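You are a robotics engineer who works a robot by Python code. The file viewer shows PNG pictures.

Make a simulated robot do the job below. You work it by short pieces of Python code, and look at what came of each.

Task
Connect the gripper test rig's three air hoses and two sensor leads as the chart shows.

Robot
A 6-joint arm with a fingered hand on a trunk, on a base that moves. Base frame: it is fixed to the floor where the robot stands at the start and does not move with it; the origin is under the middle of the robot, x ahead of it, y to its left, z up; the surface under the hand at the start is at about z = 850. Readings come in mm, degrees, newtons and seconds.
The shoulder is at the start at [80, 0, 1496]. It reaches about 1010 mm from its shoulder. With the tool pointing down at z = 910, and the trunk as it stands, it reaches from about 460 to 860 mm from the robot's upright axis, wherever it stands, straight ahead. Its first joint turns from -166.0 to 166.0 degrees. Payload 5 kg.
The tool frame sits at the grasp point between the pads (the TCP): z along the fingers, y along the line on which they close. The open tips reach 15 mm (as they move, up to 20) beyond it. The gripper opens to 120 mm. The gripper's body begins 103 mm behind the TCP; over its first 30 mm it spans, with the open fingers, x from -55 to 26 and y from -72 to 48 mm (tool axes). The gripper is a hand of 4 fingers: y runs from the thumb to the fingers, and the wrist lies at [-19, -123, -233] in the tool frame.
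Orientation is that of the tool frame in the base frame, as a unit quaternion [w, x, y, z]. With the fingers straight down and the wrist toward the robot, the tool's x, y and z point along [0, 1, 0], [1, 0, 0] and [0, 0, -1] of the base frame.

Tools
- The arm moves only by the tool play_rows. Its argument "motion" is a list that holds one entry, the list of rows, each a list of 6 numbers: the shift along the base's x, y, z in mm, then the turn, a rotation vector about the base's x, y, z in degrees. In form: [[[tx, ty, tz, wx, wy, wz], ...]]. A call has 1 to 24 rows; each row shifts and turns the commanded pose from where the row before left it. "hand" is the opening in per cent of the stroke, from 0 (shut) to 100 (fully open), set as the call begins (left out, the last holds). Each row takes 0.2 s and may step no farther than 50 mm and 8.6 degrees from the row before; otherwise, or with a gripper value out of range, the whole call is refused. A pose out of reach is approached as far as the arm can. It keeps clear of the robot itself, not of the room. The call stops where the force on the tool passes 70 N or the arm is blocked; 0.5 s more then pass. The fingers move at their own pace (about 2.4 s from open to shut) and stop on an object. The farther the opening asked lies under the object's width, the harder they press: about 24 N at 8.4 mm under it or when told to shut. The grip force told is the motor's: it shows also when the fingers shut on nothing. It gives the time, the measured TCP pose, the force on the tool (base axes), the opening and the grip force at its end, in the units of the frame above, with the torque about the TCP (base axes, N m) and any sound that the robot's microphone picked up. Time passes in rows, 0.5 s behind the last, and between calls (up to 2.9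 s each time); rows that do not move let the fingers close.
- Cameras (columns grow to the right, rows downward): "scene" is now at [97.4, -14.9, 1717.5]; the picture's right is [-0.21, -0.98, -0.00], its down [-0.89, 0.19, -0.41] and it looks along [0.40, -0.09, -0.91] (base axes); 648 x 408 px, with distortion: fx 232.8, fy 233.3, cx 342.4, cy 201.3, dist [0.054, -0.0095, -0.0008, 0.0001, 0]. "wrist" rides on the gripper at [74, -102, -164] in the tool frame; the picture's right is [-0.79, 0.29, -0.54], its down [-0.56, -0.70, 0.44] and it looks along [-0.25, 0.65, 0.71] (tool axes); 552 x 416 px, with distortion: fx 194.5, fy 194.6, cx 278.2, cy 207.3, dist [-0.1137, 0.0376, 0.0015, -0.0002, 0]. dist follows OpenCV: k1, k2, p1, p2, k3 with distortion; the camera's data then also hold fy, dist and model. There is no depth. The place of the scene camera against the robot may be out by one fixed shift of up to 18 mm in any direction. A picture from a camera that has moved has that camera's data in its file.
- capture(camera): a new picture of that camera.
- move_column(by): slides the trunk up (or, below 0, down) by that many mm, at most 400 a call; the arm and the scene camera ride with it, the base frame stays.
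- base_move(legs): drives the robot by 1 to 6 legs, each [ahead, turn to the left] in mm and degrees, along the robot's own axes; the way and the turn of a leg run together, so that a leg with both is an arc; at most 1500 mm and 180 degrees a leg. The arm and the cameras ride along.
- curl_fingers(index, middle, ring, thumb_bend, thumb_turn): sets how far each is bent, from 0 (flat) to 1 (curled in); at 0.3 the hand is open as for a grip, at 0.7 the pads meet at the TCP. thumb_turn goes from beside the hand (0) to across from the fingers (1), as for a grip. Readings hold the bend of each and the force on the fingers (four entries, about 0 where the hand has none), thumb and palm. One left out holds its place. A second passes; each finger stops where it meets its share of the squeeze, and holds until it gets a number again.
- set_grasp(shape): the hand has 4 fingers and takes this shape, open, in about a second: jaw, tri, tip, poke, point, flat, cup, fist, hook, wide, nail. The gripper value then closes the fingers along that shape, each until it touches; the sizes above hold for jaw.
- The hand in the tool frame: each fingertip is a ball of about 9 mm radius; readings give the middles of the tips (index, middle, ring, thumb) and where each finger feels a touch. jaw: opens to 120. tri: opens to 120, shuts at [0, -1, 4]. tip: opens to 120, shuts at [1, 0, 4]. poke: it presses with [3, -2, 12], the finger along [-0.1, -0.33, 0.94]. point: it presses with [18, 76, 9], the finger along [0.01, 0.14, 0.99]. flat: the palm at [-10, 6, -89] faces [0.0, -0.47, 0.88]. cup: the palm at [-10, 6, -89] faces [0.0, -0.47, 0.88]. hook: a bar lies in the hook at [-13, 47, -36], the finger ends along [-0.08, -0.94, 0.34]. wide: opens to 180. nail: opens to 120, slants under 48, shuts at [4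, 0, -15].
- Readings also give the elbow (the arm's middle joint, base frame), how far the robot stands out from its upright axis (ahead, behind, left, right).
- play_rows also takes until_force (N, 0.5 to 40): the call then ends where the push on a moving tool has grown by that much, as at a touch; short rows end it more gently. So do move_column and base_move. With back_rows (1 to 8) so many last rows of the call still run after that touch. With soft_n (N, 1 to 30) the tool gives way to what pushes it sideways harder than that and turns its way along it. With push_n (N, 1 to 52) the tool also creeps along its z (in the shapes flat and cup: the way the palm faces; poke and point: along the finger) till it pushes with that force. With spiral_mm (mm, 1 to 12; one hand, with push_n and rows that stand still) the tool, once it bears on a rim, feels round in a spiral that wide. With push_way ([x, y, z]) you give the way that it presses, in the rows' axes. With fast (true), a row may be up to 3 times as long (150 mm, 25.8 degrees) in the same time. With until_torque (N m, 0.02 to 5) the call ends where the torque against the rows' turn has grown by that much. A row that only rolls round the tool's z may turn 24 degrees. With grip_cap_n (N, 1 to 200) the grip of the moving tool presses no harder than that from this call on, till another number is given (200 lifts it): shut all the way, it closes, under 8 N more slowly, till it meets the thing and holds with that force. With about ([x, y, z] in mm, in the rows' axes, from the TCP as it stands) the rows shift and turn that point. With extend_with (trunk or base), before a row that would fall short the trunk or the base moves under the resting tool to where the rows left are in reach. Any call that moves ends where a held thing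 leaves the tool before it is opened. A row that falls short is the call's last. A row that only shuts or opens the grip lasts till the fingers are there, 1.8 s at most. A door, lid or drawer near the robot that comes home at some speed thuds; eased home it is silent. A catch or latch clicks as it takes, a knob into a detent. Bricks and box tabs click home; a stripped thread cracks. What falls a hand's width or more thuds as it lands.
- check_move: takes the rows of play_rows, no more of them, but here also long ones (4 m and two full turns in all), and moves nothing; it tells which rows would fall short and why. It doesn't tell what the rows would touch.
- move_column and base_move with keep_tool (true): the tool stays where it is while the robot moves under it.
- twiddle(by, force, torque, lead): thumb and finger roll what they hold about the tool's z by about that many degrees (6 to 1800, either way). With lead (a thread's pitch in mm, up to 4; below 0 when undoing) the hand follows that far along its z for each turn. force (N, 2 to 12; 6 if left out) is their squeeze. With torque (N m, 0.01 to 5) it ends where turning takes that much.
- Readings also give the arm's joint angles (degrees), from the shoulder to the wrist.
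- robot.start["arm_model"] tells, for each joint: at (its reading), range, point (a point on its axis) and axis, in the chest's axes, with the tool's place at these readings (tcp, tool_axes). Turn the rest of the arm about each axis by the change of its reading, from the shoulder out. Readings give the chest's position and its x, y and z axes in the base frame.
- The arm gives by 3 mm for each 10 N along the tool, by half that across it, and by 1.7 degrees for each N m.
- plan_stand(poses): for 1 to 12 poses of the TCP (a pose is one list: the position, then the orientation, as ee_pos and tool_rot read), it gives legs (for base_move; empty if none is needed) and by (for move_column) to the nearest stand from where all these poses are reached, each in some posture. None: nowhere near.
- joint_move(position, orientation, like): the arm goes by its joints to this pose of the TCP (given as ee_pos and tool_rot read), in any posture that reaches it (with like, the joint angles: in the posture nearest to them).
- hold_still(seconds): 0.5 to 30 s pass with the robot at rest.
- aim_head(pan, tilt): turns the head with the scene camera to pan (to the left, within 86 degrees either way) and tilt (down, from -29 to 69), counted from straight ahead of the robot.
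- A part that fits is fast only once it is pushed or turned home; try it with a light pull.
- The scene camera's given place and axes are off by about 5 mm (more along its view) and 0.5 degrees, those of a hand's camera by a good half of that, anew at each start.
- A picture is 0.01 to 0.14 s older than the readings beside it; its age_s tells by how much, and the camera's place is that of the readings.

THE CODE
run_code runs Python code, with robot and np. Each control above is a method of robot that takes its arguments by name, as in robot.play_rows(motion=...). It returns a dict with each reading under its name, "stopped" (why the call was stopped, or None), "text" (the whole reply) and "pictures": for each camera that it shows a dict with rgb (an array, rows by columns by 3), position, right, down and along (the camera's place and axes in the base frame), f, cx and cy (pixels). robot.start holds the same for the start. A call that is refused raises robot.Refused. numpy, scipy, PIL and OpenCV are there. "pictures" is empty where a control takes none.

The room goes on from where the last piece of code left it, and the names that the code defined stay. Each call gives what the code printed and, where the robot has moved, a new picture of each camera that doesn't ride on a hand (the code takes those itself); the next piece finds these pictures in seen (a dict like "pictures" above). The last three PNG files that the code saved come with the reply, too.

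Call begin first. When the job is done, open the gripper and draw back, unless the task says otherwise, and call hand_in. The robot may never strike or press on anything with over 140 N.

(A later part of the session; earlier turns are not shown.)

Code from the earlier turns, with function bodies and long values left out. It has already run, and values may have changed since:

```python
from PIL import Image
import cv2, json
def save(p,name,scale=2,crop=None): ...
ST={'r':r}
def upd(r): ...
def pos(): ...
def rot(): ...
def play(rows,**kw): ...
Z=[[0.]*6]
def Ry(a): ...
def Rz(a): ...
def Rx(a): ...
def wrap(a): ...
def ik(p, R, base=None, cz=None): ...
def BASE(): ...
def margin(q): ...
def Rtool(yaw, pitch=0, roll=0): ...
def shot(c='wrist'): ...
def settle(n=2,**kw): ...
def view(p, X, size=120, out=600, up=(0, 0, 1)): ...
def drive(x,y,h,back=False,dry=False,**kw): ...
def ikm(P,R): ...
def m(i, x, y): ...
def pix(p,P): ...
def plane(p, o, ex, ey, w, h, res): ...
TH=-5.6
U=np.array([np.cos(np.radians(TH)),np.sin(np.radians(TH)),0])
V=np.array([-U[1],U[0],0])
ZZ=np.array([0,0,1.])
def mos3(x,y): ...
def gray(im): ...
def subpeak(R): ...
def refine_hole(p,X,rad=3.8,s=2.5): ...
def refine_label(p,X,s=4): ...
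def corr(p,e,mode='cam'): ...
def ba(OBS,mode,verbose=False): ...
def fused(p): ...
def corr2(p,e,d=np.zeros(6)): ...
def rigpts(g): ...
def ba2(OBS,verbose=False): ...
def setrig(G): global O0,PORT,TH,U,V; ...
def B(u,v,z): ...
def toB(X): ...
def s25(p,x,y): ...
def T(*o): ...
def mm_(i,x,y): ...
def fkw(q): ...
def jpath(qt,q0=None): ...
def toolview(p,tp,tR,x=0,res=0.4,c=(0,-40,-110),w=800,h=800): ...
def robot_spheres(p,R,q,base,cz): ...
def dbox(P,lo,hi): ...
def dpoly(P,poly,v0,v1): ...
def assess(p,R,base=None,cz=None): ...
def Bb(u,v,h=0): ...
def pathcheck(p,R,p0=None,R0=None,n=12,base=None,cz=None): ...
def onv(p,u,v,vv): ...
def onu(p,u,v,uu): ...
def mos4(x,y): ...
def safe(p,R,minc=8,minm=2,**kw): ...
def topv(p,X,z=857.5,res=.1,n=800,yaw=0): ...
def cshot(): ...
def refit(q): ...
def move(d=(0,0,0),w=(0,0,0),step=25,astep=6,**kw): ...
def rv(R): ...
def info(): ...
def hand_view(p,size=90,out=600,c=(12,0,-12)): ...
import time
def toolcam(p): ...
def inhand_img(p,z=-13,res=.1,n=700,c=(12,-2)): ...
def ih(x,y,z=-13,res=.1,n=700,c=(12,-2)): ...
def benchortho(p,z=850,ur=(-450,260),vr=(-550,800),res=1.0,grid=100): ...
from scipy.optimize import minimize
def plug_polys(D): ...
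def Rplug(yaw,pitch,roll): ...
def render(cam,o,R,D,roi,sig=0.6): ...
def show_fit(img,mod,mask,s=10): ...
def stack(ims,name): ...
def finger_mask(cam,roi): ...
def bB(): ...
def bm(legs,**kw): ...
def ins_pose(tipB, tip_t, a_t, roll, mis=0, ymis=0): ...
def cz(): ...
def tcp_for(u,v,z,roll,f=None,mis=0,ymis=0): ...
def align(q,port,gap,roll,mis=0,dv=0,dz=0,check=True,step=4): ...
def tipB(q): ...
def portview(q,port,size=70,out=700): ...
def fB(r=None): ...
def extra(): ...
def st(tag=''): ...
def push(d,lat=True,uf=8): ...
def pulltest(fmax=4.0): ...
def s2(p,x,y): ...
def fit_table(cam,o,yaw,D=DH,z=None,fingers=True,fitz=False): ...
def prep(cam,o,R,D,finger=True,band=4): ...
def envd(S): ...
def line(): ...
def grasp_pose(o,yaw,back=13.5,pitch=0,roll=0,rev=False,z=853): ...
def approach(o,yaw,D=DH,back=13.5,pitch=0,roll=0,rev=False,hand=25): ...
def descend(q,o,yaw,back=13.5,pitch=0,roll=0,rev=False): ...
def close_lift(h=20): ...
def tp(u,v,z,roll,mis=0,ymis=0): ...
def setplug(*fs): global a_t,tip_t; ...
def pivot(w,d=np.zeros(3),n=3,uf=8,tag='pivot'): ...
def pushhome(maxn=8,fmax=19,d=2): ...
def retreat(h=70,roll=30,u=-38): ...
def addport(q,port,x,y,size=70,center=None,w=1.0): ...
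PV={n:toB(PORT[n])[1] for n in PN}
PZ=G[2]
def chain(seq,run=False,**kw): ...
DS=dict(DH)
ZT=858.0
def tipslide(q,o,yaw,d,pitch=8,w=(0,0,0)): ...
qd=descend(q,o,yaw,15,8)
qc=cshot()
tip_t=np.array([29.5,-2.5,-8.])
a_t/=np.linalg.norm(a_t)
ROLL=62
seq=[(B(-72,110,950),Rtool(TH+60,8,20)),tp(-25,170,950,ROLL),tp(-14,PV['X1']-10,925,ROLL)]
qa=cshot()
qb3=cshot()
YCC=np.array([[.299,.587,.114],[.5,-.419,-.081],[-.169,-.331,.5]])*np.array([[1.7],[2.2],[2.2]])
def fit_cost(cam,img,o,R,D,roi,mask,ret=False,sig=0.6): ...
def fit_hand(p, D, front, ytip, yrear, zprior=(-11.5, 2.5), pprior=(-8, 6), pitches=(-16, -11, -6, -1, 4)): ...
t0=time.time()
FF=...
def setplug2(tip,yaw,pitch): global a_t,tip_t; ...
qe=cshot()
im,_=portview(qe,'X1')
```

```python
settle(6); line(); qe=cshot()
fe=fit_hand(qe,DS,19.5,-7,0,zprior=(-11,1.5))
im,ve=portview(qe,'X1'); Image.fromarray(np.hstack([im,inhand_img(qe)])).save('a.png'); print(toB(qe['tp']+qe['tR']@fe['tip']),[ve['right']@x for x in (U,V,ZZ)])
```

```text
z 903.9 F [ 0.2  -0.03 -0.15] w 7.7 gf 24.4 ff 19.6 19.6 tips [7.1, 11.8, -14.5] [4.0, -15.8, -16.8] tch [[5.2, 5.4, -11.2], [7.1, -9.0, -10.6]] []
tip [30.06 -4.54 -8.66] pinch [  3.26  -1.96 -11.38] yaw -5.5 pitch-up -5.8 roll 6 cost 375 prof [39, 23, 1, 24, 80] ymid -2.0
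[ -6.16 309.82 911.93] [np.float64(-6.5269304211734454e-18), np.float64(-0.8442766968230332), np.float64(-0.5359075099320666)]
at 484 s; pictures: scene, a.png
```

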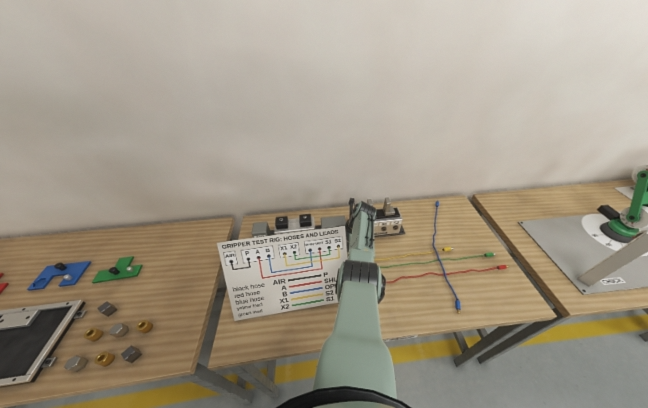

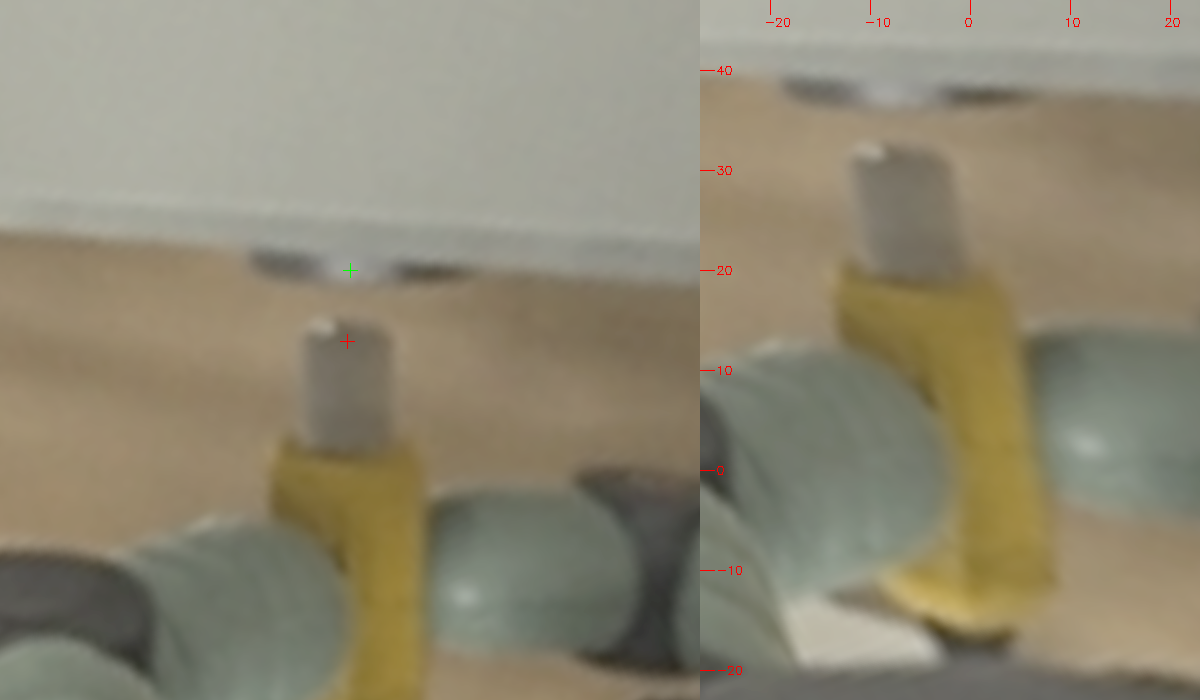

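```python
setplug(fe)
def enter(q,v,dpx,port,gap_to=2.5,size=70,kray=0.5,depth=9):
    tb=q['tp']+q['tR']@tip_t; e=PORT[port]-tb; rr=v['right']; ra=np.cross(U,rr)
    d=rr*dpx*size/700+ra*(e@ra)*kray+U*((e@U)-gap_to); print('corr',[round(d@x,1) for x in (U,V,ZZ)],'ray err',round(e@ra,1))
    move(d,step=2); st()
    move(U*depth,step=0.7,until_force=3); st(); settle(4); st('rest')
def look(port):
    q=cshot(); print(tipB(q)); im,v=portview(q,port); Image.fromarray(np.hstack([im,inhand_img(q)])).save('a.png'); return q,v
enter(qe,ve,13,'X1'); q,v=look('X1')
```

```text
tip_t [30.06 -4.54 -8.66] a [ 0.99 -0.1   0.1 ]
corr [np.float64(3.7), np.float64(-0.9), np.float64(-1.0)] ray err 0.7
 tip [ -1.14 309.01 911.01] F [ 0.11 -0.09  0.3 ] w 7.7 ff 19.6 19.7 tch [[4.5, 5.7, -10.7], [7.5, -9.2, -10.6]] []
 tip [  2.9  310.37 911.37] F [-0.36  1.37  0.8 ] w 7.4 ff 20.9 22.8 tch [[5.1, 6.0, -10.3], [7.2, -10.1, -10.9]] ["stopped in row 10: the force on the tool changed by as much as was asked; the commanded pose now lies on the row's line, as far along as the tool got"]
rest tip [  2.78 310.41 911.34] F [-0.79  0.77  1.06] w 7.4 ff 20.7 23.3 tch [[5.1, 5.7, -9.3], [7.3, -10.0, -10.5]] []
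[  3.26 309.68 911.64]
at 488 s; pictures: scene, a.png
```

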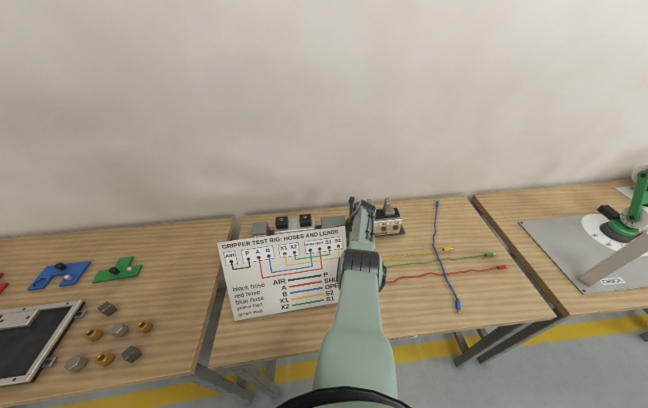

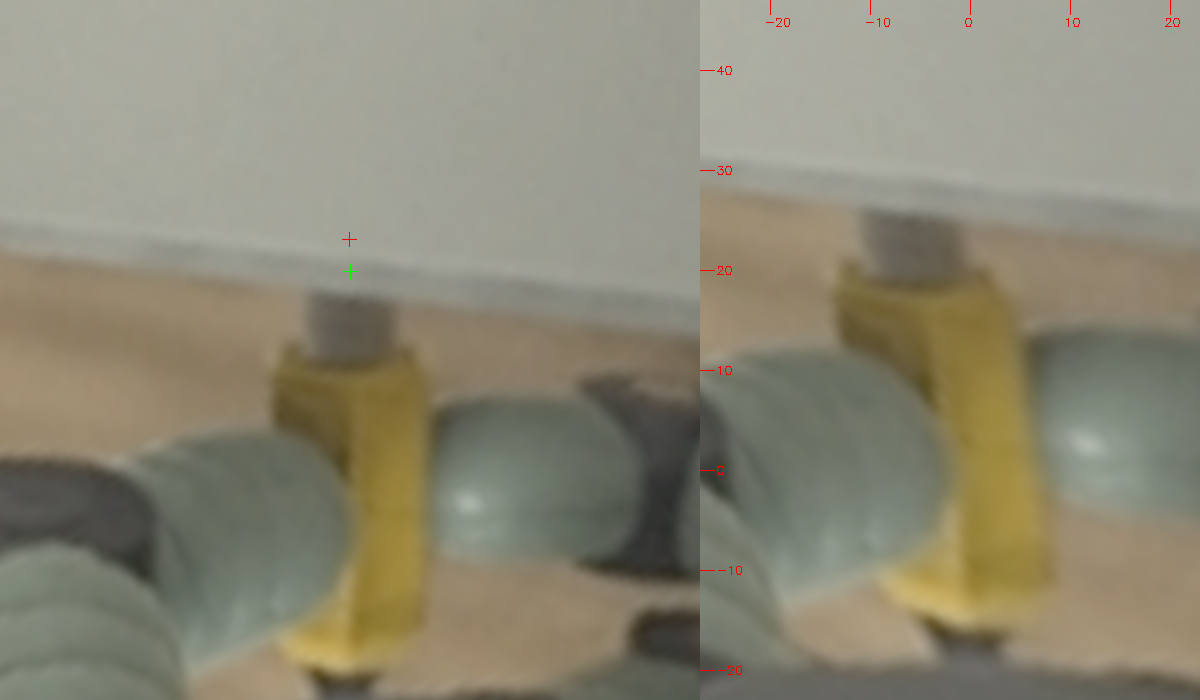

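```python
print(pushhome(maxn=8,fmax=13)); q,v=look('X1')
```

```text
push 2.0 tip [  2.84 310.89 911.5 ] F [-3.57 -0.22  1.59] w 7.4 ff 21.7 22.6 tch [[5.6, 6.2, -9.7], [6.9, -10.0, -11.2]] []
push 2.0 tip [  4.25 311.35 912.18] F [-4.91  0.64  1.33] w 7.4 ff 20.9 22.2 tch [[5.0, 6.3, -10.1], [6.7, -9.7, -10.5]] []
push 2.0 tip [  5.32 310.34 911.06] F [-7.78  1.09  3.31] w 7.4 ff 20.6 23.7 tch [[5.6, 6.0, -10.0], [7.1, -9.8, -11.2]] []
push 2.0 tip [  7.52 310.36 910.24] F [-11.48  -0.14   3.45] w 7.9 ff 21.7 23.3 tch [[5.1, 6.5, -10.2], [7.4, -10.2, -10.9]] []
push 2.0 tip [  6.73 310.84 911.98] F [-11.2   -0.3    0.41] w 7.9 ff 22.1 22.2 tch [[4.3, 6.3, -9.8], [6.6, -9.3, -10.7]] []
push 2.0 tip [  6.7  310.76 912.3 ] F [-10.68   0.06  -1.3 ] w 7.9 ff 22.3 21.4 tch [[5.5, 5.6, -11.6], [6.0, -8.9, -10.9]] ['out of reach, approached as far as the arm can: row 2 (row 2: the arm is stretched; short by 3.0 mm and 0.0 degrees)']
push 2.0 tip [  7.07 310.73 912.12] F [-13.78  -1.38   1.07] w 8.0 ff 22.5 22.0 tch [[5.4, 5.5, -11.0], [7.3, -9.5, -11.2]] []
False
[  8.23 309.94 912.85]
at 498 s; pictures: scene, a.png
```

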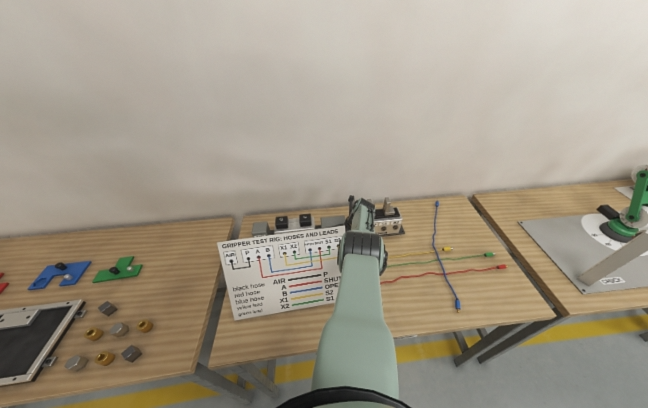

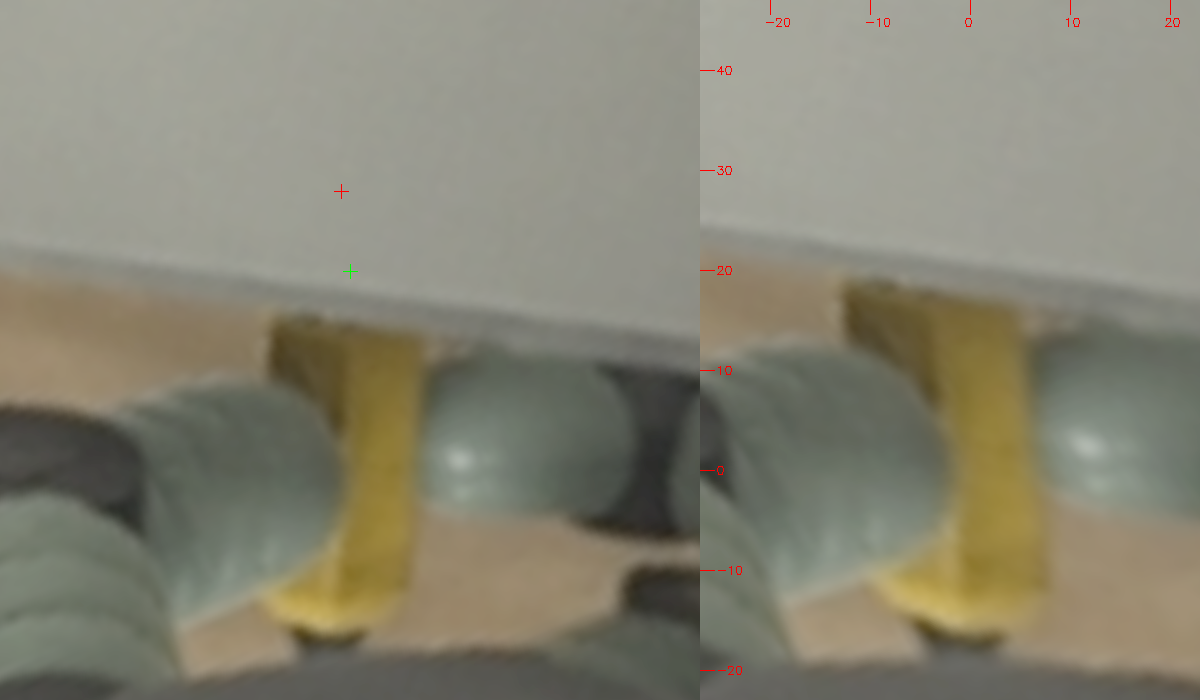

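```python
print(ST['r']['joint angles'],cz())
push(-2); push(-2); print(ST['r']['joint angles'])
for i in range(3):
    upd(robot.move_column(by=-8,keep_tool=True)); st('col'); print(ST['r']['joint angles'],cz())
    if np.abs(fB()[1:]).max()>6: break
```

```text
[16.8, 53.3, 0.0, 14.3, 26.2, -73.1, 75.4] 1499.1
push -2.0 tip [  8.71 309.82 911.39] F [-9.18 -0.55  0.34] w 8.0 ff 22.0 22.2 tch [[5.0, 5.9, -10.1], [7.2, -9.5, -11.0]] []
push -2.0 tip [  8.64 310.78 913.36] F [-2.33 -1.44 -3.82] w 7.6 ff 24.1 20.9 tch [[6.2, 6.4, -9.8], [8.2, -8.8, -10.1]] []
[16.9, 50.5, 0.0, 20.5, 25.7, -76.0, 76.6]
col tip [  8.55 310.65 913.75] F [-2.84 -1.54 -5.1 ] w 7.2 ff 25.2 20.5 tch [[7.9, 5.7, -9.4], [8.0, -9.6, -9.7]] []
[16.8, 48.2, 0.0, 26.7, 25.3, -79.6, 78.5] 1491.6
col tip [  8.55 310.65 913.75] F [-2.78 -2.04 -4.2 ] w 7.2 ff 25.1 21.0 tch [[8.1, 5.4, -9.6], [7.5, -8.7, -9.5]] []
[16.8, 46.9, 0.0, 30.7, 25.1, -82.0, 79.7] 1484.3
col tip [  8.54 310.75 913.75] F [-2.02 -1.65 -4.7 ] w 7.2 ff 25.2 21.1 tch [[8.2, 6.2, -9.9], [7.9, -9.3, -10.2]] []
[16.8, 45.9, 0.0, 34.1, 25.0, -84.1, 80.6] 1477.4
at 504 s; pictures: scene
```

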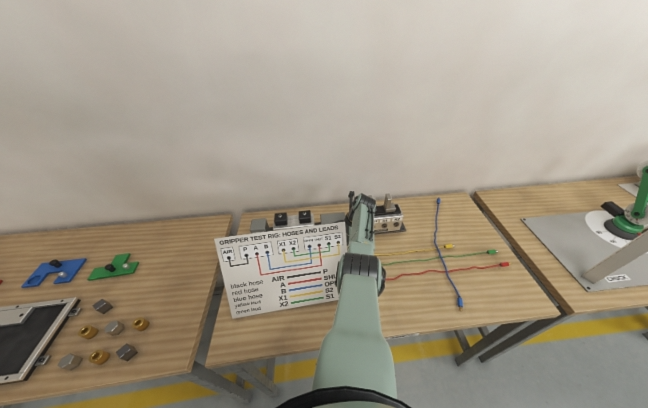

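```python
for i in range(3):
    push(0)
    if np.abs(fB()[1:]).max()<1.5: break
print(pushhome(maxn=7,fmax=17)); q,v=look('X1')
```

```text
push 0.0 tip [ 11.1  310.1  914.09] F [-3.23 -1.93 -2.94] w 6.6 ff 29.8 24.2 tch [[1.0, 6.6, -8.8], [3.5, -8.2, -9.4]] []
push 0.0 tip [ 10.81 310.05 914.21] F [-1.92 -2.59 -0.55] w 6.5 ff 25.6 22.5 tch [[1.2, 6.0, -9.2], [3.3, -9.4, -10.0]] []
push 0.0 tip [ 10.83 309.69 914.27] F [ 2.1  -0.58 -2.05] w 6.5 ff 25.3 21.6 tch [[2.2, 6.1, -9.1], [3.8, -9.1, -10.4]] []
push 2.0 tip [ 10.86 308.2  914.28] F [-5.49 -0.06 -0.14] w 6.3 ff 24.3 22.6 tch [[1.0, 5.9, -8.4], [4.1, -8.7, -10.2]] []
push 2.0 tip [ 12.81 308.61 913.03] F [-8.44 -0.02  1.18] w 5.9 ff 23.3 23.4 tch [[1.0, 5.9, -8.6], [5.3, -9.5, -9.5]] []
push 2.0 tip [ 12.88 308.82 913.13] F [-9.26  0.54  1.75] w 5.8 ff 22.8 23.9 tch [[2.8, 6.4, -9.0], [5.1, -8.7, -10.5]] ['heard: snap']
True
[ 14.16 308.03 913.  ]
at 514 s; pictures: scene, a.png
```

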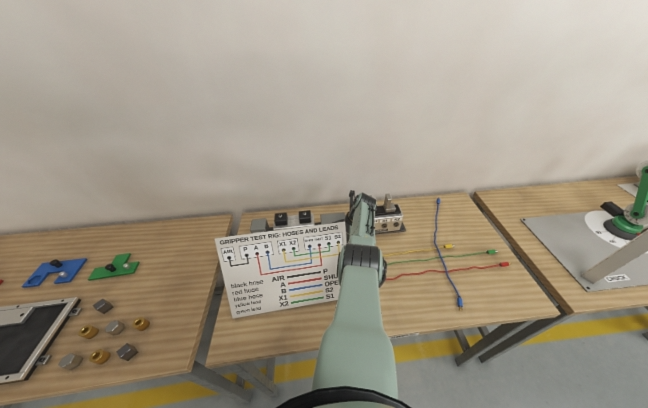

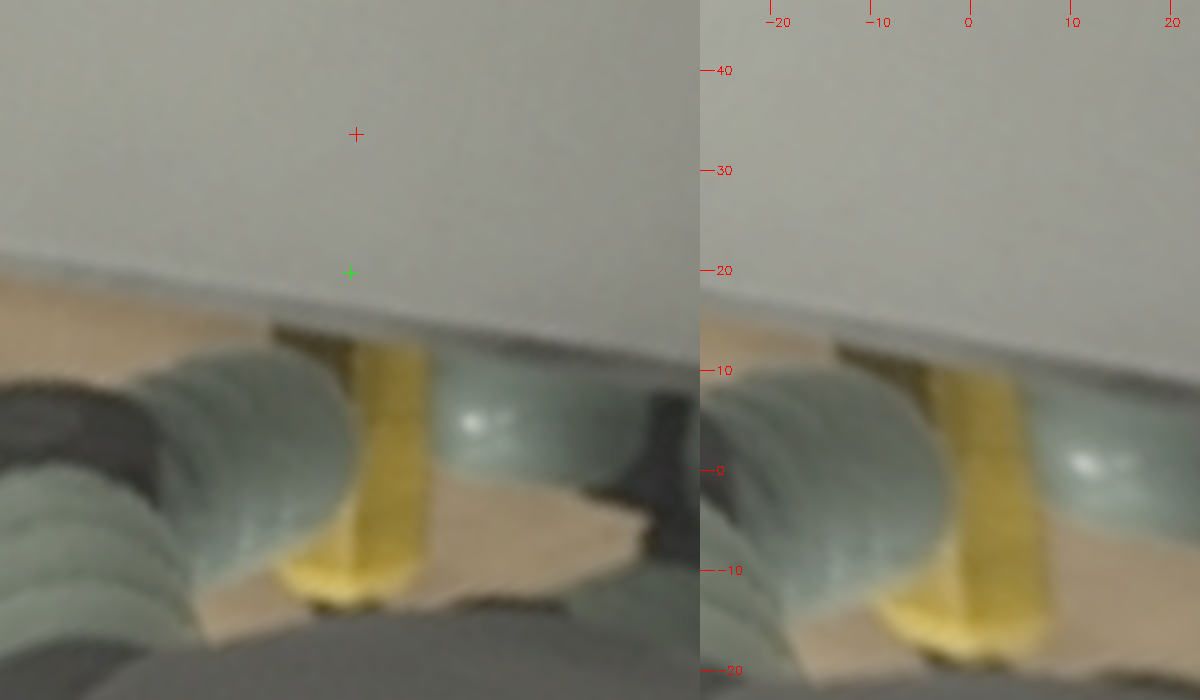

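```python
def release(h=22,dist=45,back=8):
    pulltest(3.5); push(1.5); play(Z*2,hand=h); settle(3); st('open')
    d=-rot()[:,2]; d=d-U*(d@U); d=d/np.linalg.norm(d)*dist-U*back
    print(pathcheck(pos()+d,rot(),n=3)); move(d,step=5,until_force=4); st('away')
    if ST['r']['stopped']: raise RuntimeError('touch')
release()
q=cshot(); im=portview(q,'X1',160)[0]
seq=[(B(-60,170,990),Rtool(TH+10,8,45)),(B(-100,90,980),Rtool(TH+60,8,15)),(B(-150,110,930),Rtool(TH+90,8,0))]
chain(seq)
for x in seq: safe(*x,step=12,astep=5)
settle(); q=cshot(); save(q,'b.png',2)
Image.fromarray(np.hstack([im,cv2.resize(benchortho(q,858,ur=(-280,0),vr=(60,340),res=.4,grid=20),(700,700))])).save('a.png')
```

```text
push -2.0 tip [ 12.66 309.52 915.05] F [-4.52 -0.66 -1.69] w 6.6 ff 24.9 23.7 tch [[1.9, 5.8, -9.1], [4.9, -9.3, -9.1]] []
push -2.0 tip [ 12.47 309.69 915.31] F [-1.23 -0.34 -2.71] w 6.6 ff 25.2 22.9 tch [[2.6, 5.7, -9.1], [3.6, -9.8, -10.6]] []
push -1.2 tip [ 12.26 309.54 915.06] F [ 2.53  1.39 -0.01] w 7.3 ff 23.3 24.6 tch [[2.9, 6.3, -9.4], [5.2, -10.1, -10.1]] []
push 1.5 tip [ 12.5  309.17 913.26] F [-0.51  0.53  2.46] w 7.6 ff 22.6 25.2 tch [[1.7, 5.8, -8.7], [4.9, -8.8, -10.5]] []
open tip [ 12.63 309.09 912.7 ] F [-0.03 -0.01 -0.12] w 26.7 ff 0.0 0.0 tch [] []
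(26, 2, [20, 47, 0, 36, 25, -88, 79], {'chart': (22.0, 27), 'rig': (10.0, 1), 'table': (22.0, 8)})
away tip [  4.88 268.51 933.2 ] F [ 1.12 -0.07  0.9 ] w 26.7 ff 0.1 0.1 tch [] []
(14, 3, [26, 42, 0, 61, 11, -101, 58], {'rig': (21.0, 0), 'table': (43.0, 8)})
(14, 4, [30, 31, 0, 80, 7, -88, 5], {'rig': (46.0, 8)})
(26, 3, [37, 18, 0, 88, 26, -79, -31], {'rig': (57.0, 8)})
at 533 s; pictures: scene, b.png, a.png
```

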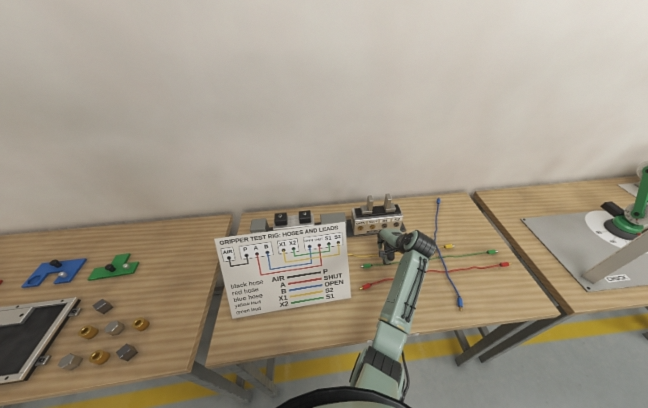

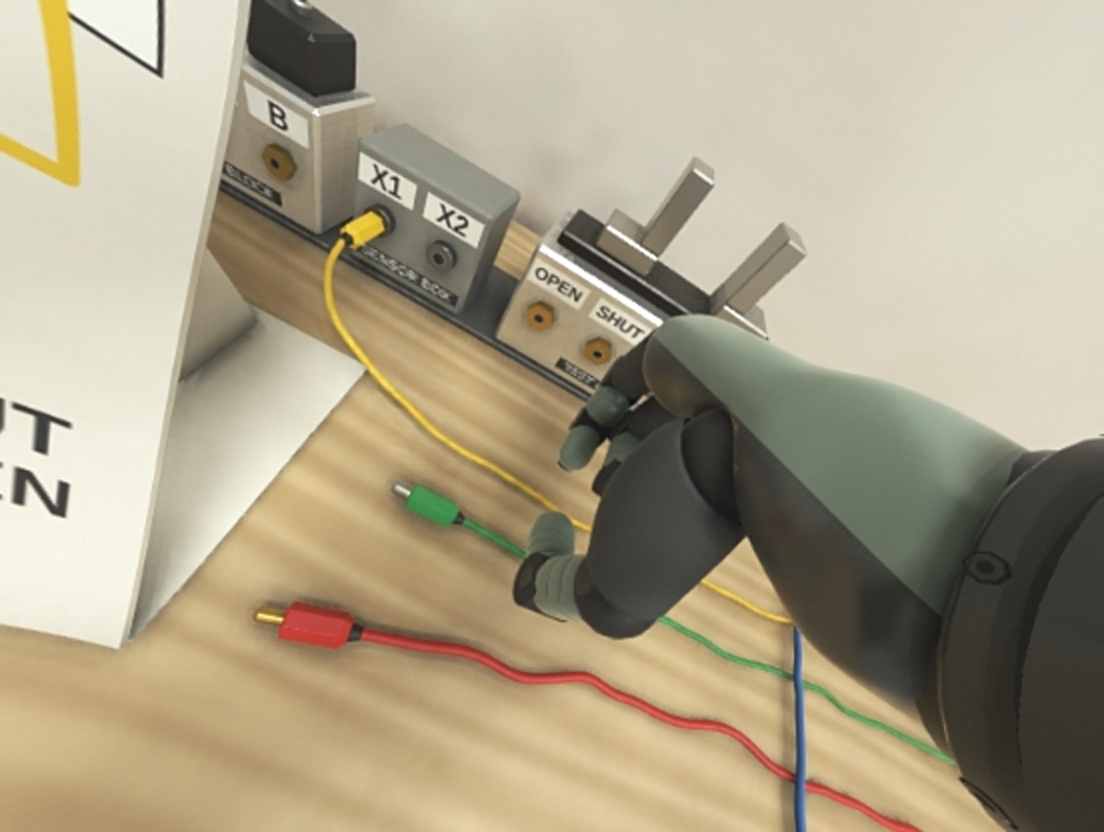

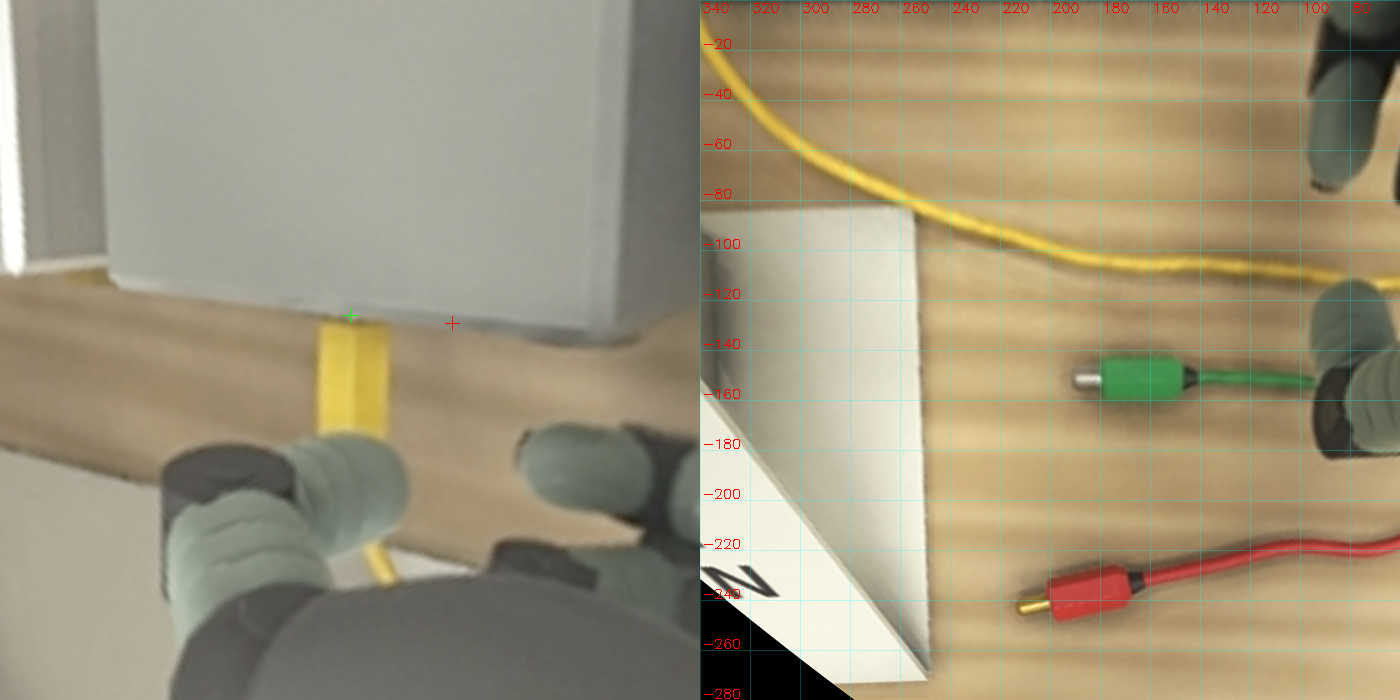

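```python
fg=fit_table(q,B(-152,179.5,ZT),TH+90,DS); print(toB(fg['o']),fg['yaw']-TH,fg['cost'])
q,f=approach(fg['o'],fg['yaw'],DS,15,6,hand=24)
o=(fg['o']+f['o'])/2; yaw=(fg['yaw']+f['yaw'])/2
qd=descend(q,o,yaw,15,6)
qa,qb2=close_lift(16)
move(-V*30+ZZ*60,step=8); line(); qc=cshot()
setplug2((29.5,-4,-9),-3,-7); ROLL=48
for gap in (-8,20): print(assess(*tp(gap,PV['X2'],PZ,ROLL)))
seq=[(B(-85,110,955),Rtool(TH+60,8,20)),tp(-25,170,950,ROLL),tp(-14,PV['X2']-5,925,ROLL)]
chain(seq)
Image.fromarray(np.hstack([inhand_img(x) for x in (qd,qa,qb2,qc)])).save('a.png')
```

```text
[-151.63  178.82  858.  ] 90.93514595789233 182.39830111854326
final (45, 2, [31, 13, 0, 81, 24, -65, -32], {'chart': (47.0, 23), 'table': (3.0, 6)})
(36, 0, [32, 14, 0, 85, 24, -70, -31], {'table': (31.0, 6)})
refit [-0.73  0.57  0.  ] 0.42784774860383834 278.03563927525784
   z 853.9 F [ 0.32  1.55 -0.5 ] w 28.5 gf 0.1 ff 0.0 0.0 tips [3.4, 24.0, -14.2] [2.6, -24.2, -16.8] tch [] []
   z 844.4 F [ 0.42 -0.15  1.5 ] w 29.0 gf 0.1 ff 0.5 0.0 tips [4.9, 24.0, -14.6] [2.9, -24.8, -17.2] tch [[7.7, 19.7, -6.1]] ['stopped in row 13: the force on the tool']
   z 844.2 F [1.3  0.09 3.18] w 12.8 gf 6.8 ff 5.5 5.5 tips [4.7, 14.8, -14.4] [2.5, -18.2, -16.8] tch [[3.6, 8.0, -14.2], [2.9, -9.5, -14.2]] []
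   z 844.9 F [-0.86 -0.6   3.97] w 8.8 gf 23.5 ff 19.4 20.4 tips [14.5, 10.4, -15.2] [-0.1, -15.4, -17.1] tch [[11.9, 5.1, -14.6], [3.2, -9.6, -14.3]] []
   z 858.7 F [-0.1   0.03  0.05] w 6.0 gf 24.0 ff 23.0 23.7 tips [4.7, 11.3, -14.4] [1.0, -14.8, -17.4] tch [[4.3, 4.9, -14.0], [1.7, -10.2, -14.5]] []
   z 919.9 F [-0.12  0.99  0.4 ] w 6.0 gf 23.9 ff 23.0 23.5 tips [4.7, 11.3, -14.4] [1.0, -14.8, -17.4] tch [[4.0, 4.6, -13.2], [2.2, -11.3, -13.9]] []
(array([ 17.32,  39.76,   0.  ,  49.75,  11.41, -88.66,  81.59]), np.float64(26.337785880405264), {'chart': (29.0, 26), 'gusset': (90.0, 1), 'rig': (31.0, 1), 'wall': (182.0, 23), 'table': (33.0, 7), 'neigh': (685.0, 34)})
(array([ 16.68,  47.04,   0.  ,  35.81,  11.51, -82.01,  80.9 ]), np.float64(32.988733218507804), {'chart': (29.0, 27), 'gusset': (110.0, 14), 'rig': (3.0, 1), 'wall': (154.0, 23), 'table': (33.0, 7), 'neigh': (686.0, 22)})
(28, 3, [28, 34, 0, 70, 6, -87, 6], {'chart': (52.0, 23), 'rig': (32.0, 8)})
(20, 5, [25, 42, 0, 53, 11, -95, 75], {'rig': (28.0, 8)})
(20, 0, [18, 39, 0, 54, 11, -92, 82], {'chart': (39.0, 26), 'rig': (37.0, 1), 'table': (47.0, 7)})
at 548 s; pictures: scene, a.png
```

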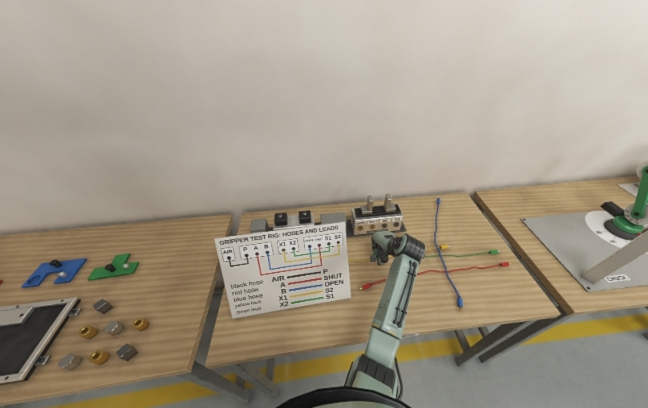

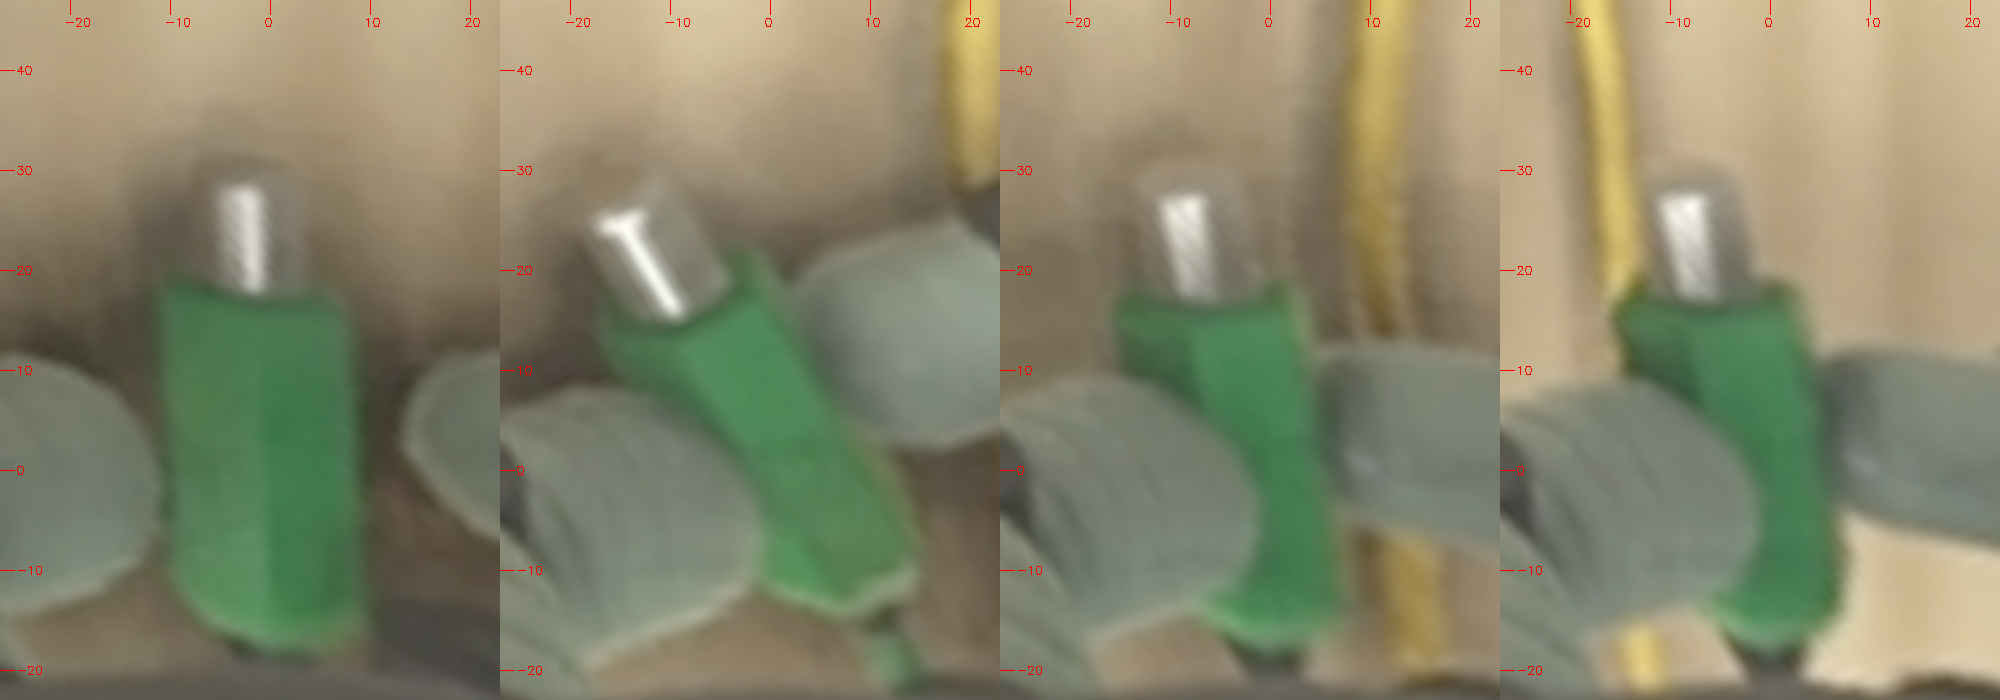

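```python
safe(*seq[0],step=12,astep=4); safe(*seq[1],step=12,astep=4); line(); qa=cshot()
safe(*seq[2],step=6,until_force=4); upd(robot.hold_still(seconds=2)); line(); qb3=cshot()
Image.fromarray(np.hstack([inhand_img(x) for x in (qc,qa,qb3)])).save('a.png')
FF=[fit_hand(qa,DS,17.5,-7.5,0,zprior=(-13.5,1.5)),fit_hand(qb3,DS,17.5,-7.5,0,zprior=(-13.5,1.5))]
stack([f['im'] for f in FF],'b.png')
```

```text
z 938.9 F [-1.21 -0.85 -0.6 ] w 6.0 gf 24.1 ff 22.8 23.5 tips [4.7, 11.3, -14.4] [1.0, -14.8, -17.4] tch [[3.5, 5.3, -14.1], [1.0, -10.6, -14.6]] []
   z 916.1 F [-0.12  0.08 -0.41] w 5.9 gf 24.0 ff 21.9 22.4 tips [4.7, 11.3, -14.4] [0.3, -15.0, -17.4] tch [[3.4, 4.8, -12.2], [2.2, -10.8, -12.8]] []
tip [ 29.62  -7.71 -10.76] pinch [  4.08  -4.18 -13.17] yaw -7.9 pitch-up -5.3 roll 48 cost 205 prof [79, 40, 26, 49, 168] ymid -1.8
tip [28.46 -6.77 -8.21] pinch [  3.34  -3.24 -11.55] yaw -8.0 pitch-up -7.5 roll -12 cost 215 prof [51, 19, 71, 110, 145] ymid -1.8
at 560 s; pictures: scene, a.png, b.png
```

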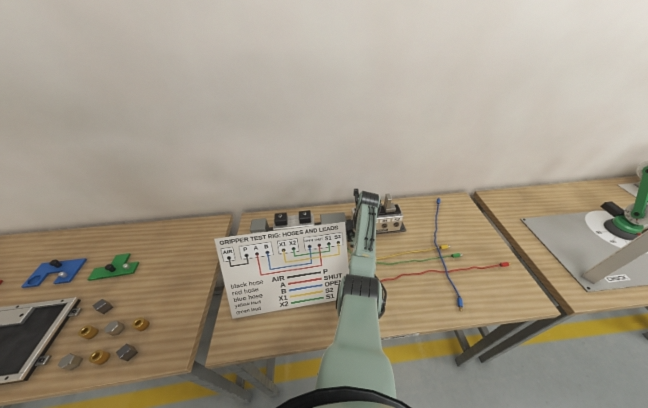

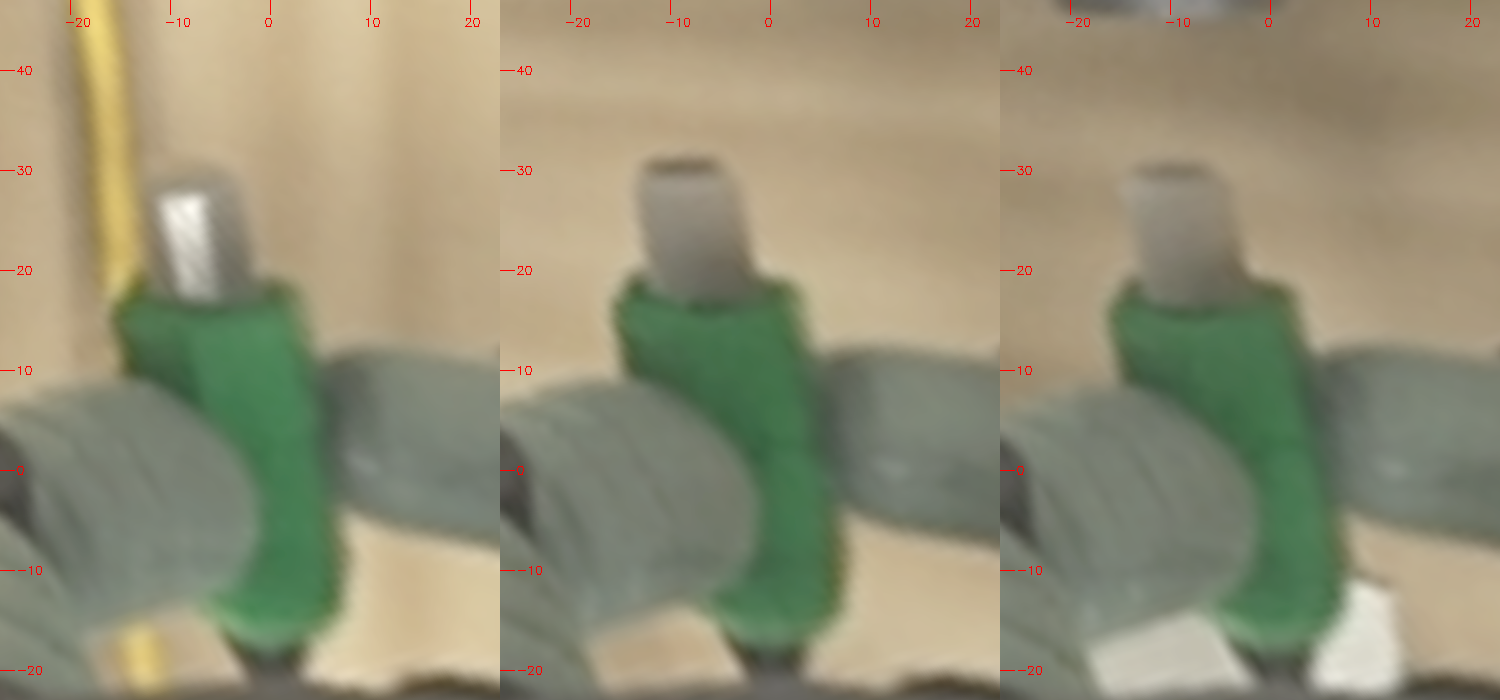

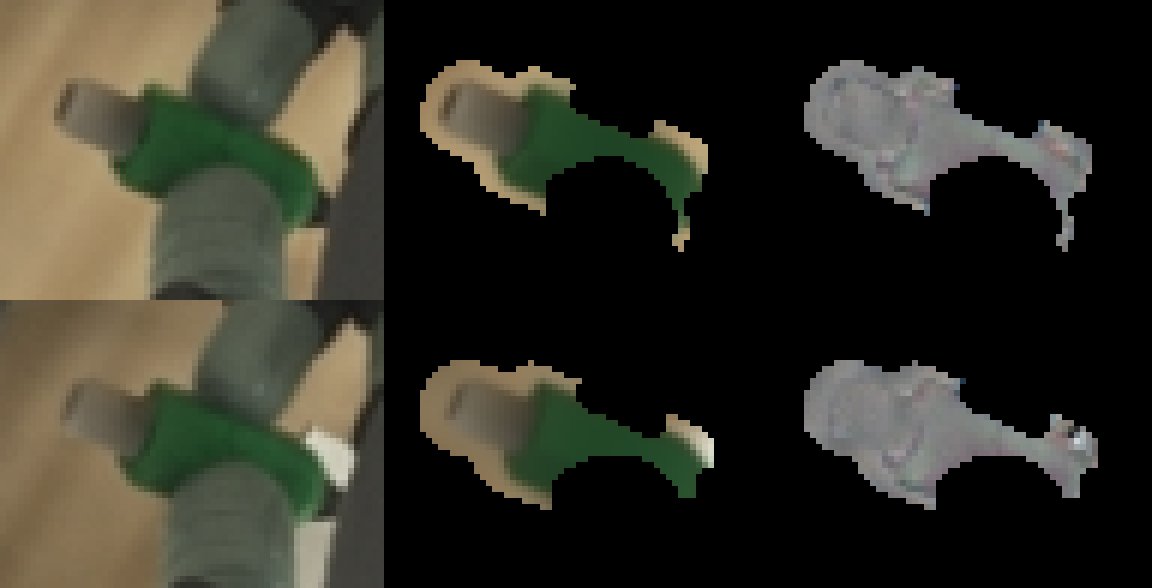

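```python
setplug(FF[1],FF[1],FF[0])
align(cshot(),'X2',5,ROLL); settle(4); line(); qe,ve=look('X2')
```

```text
tip_t [28.85 -7.08 -9.06] a [ 0.98 -0.14  0.12]
(22, 3, [17, 43, 0, 43, 11, -89, 85], {'chart': (29.0, 26), 'rig': (24.0, 2), 'table': (32.0, 7)})
   z 899.0 F [ 0.07  0.04 -0.26] w 6.0 gf 24.2 ff 22.1 22.9 tips [4.7, 11.3, -14.4] [0.2, -16.0, -17.4] tch [[3.9, 4.3, -14.4], [1.8, -11.1, -12.7]] []
[ -4.45 257.01 909.89]
at 563 s; pictures: scene, a.png
```

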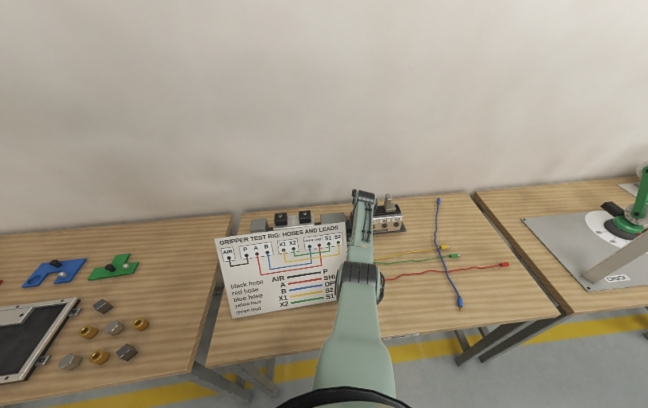

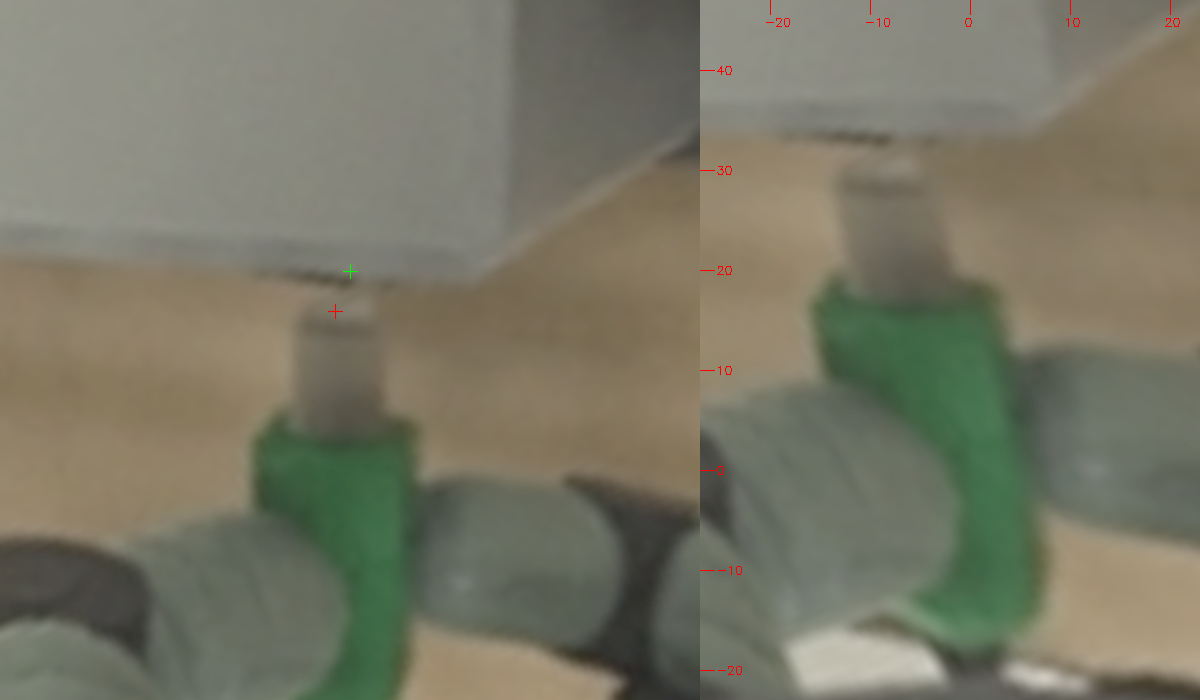

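```python
def depth(): return toB(pos()+rot()@tip_t)[0]
enter(qe,ve,16,'X2')
push(1.5); push(1.5); q,v=look('X2')
```

```text
corr [np.float64(1.9), np.float64(-1.8), np.float64(0.4)] ray err -1.9
 tip [ -2.05 254.03 911.58] F [ 0.52 -0.14  0.2 ] w 6.0 ff 22.1 22.9 tch [[3.9, 5.4, -13.9], [1.9, -10.9, -13.2]] []
 tip [ -0.1  254.56 912.38] F [0.06 1.22 0.2 ] w 6.0 ff 22.1 23.3 tch [[3.6, 5.3, -14.5], [2.4, -10.8, -13.8]] ["stopped in row 6: the force on the tool changed by as much as was asked; the commanded pose now lies on the row's line, as far along as the tool got"]
rest tip [ -0.1  254.56 912.38] F [-1.55  0.26 -0.22] w 6.0 ff 22.2 23.1 tch [[3.9, 4.8, -13.8], [1.6, -10.8, -13.0]] []
push 1.5 tip [  0.12 254.38 912.18] F [-3.25  0.42 -0.39] w 5.9 ff 21.8 22.8 tch [[3.5, 5.0, -14.0], [1.7, -11.4, -13.5]] []
push 1.5 tip [  0.49 254.58 910.85] F [-7.67  0.2  -0.21] w 6.0 ff 21.9 21.9 tch [[3.8, 4.3, -14.3], [2.2, -9.6, -13.0]] []
[  1.16 254.29 910.71]
at 569 s; pictures: scene, a.png
```

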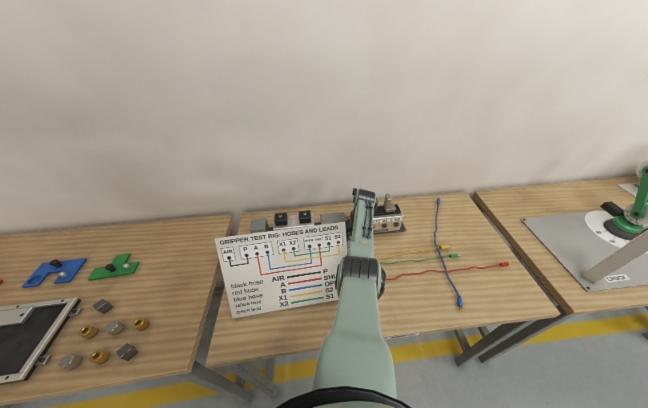

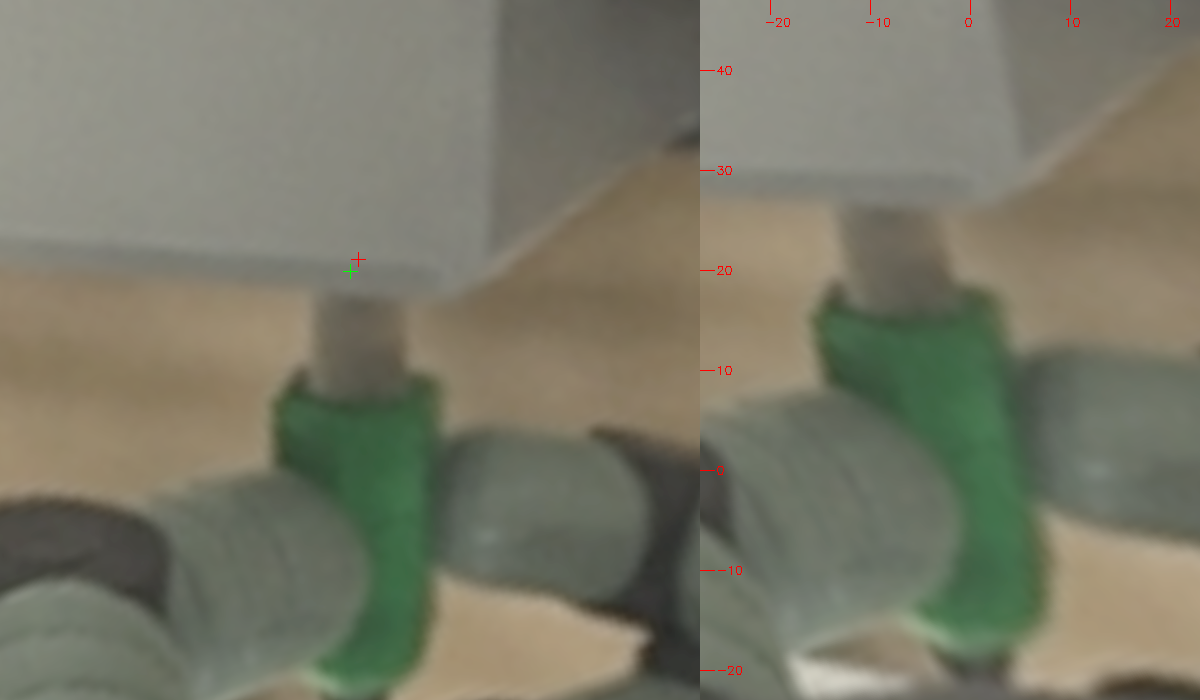

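```python
move(-U*17,step=3); settle(3); line(); qe,ve=look('X2')
fe=fit_hand(qe,DS,17.5,-8.5,0,zprior=(-13.5,1.5))
```

```text
z 900.8 F [-0.01 -0.36 -0.2 ] w 6.2 gf 24.0 ff 22.2 23.6 tips [4.7, 11.3, -14.4] [0.9, -16.1, -16.9] tch [[3.6, 4.9, -13.5], [2.7, -10.8, -13.6]] []
[-14.29 254.46 912.19]
tip [ 29.07  -7.45 -10.32] pinch [  3.8   -3.92 -12.56] yaw -7.9 pitch-up -5.0 roll -12 cost 162 prof [51, 21, 3, 23, 41] ymid -2.4
at 572 s; pictures: scene, a.png
```

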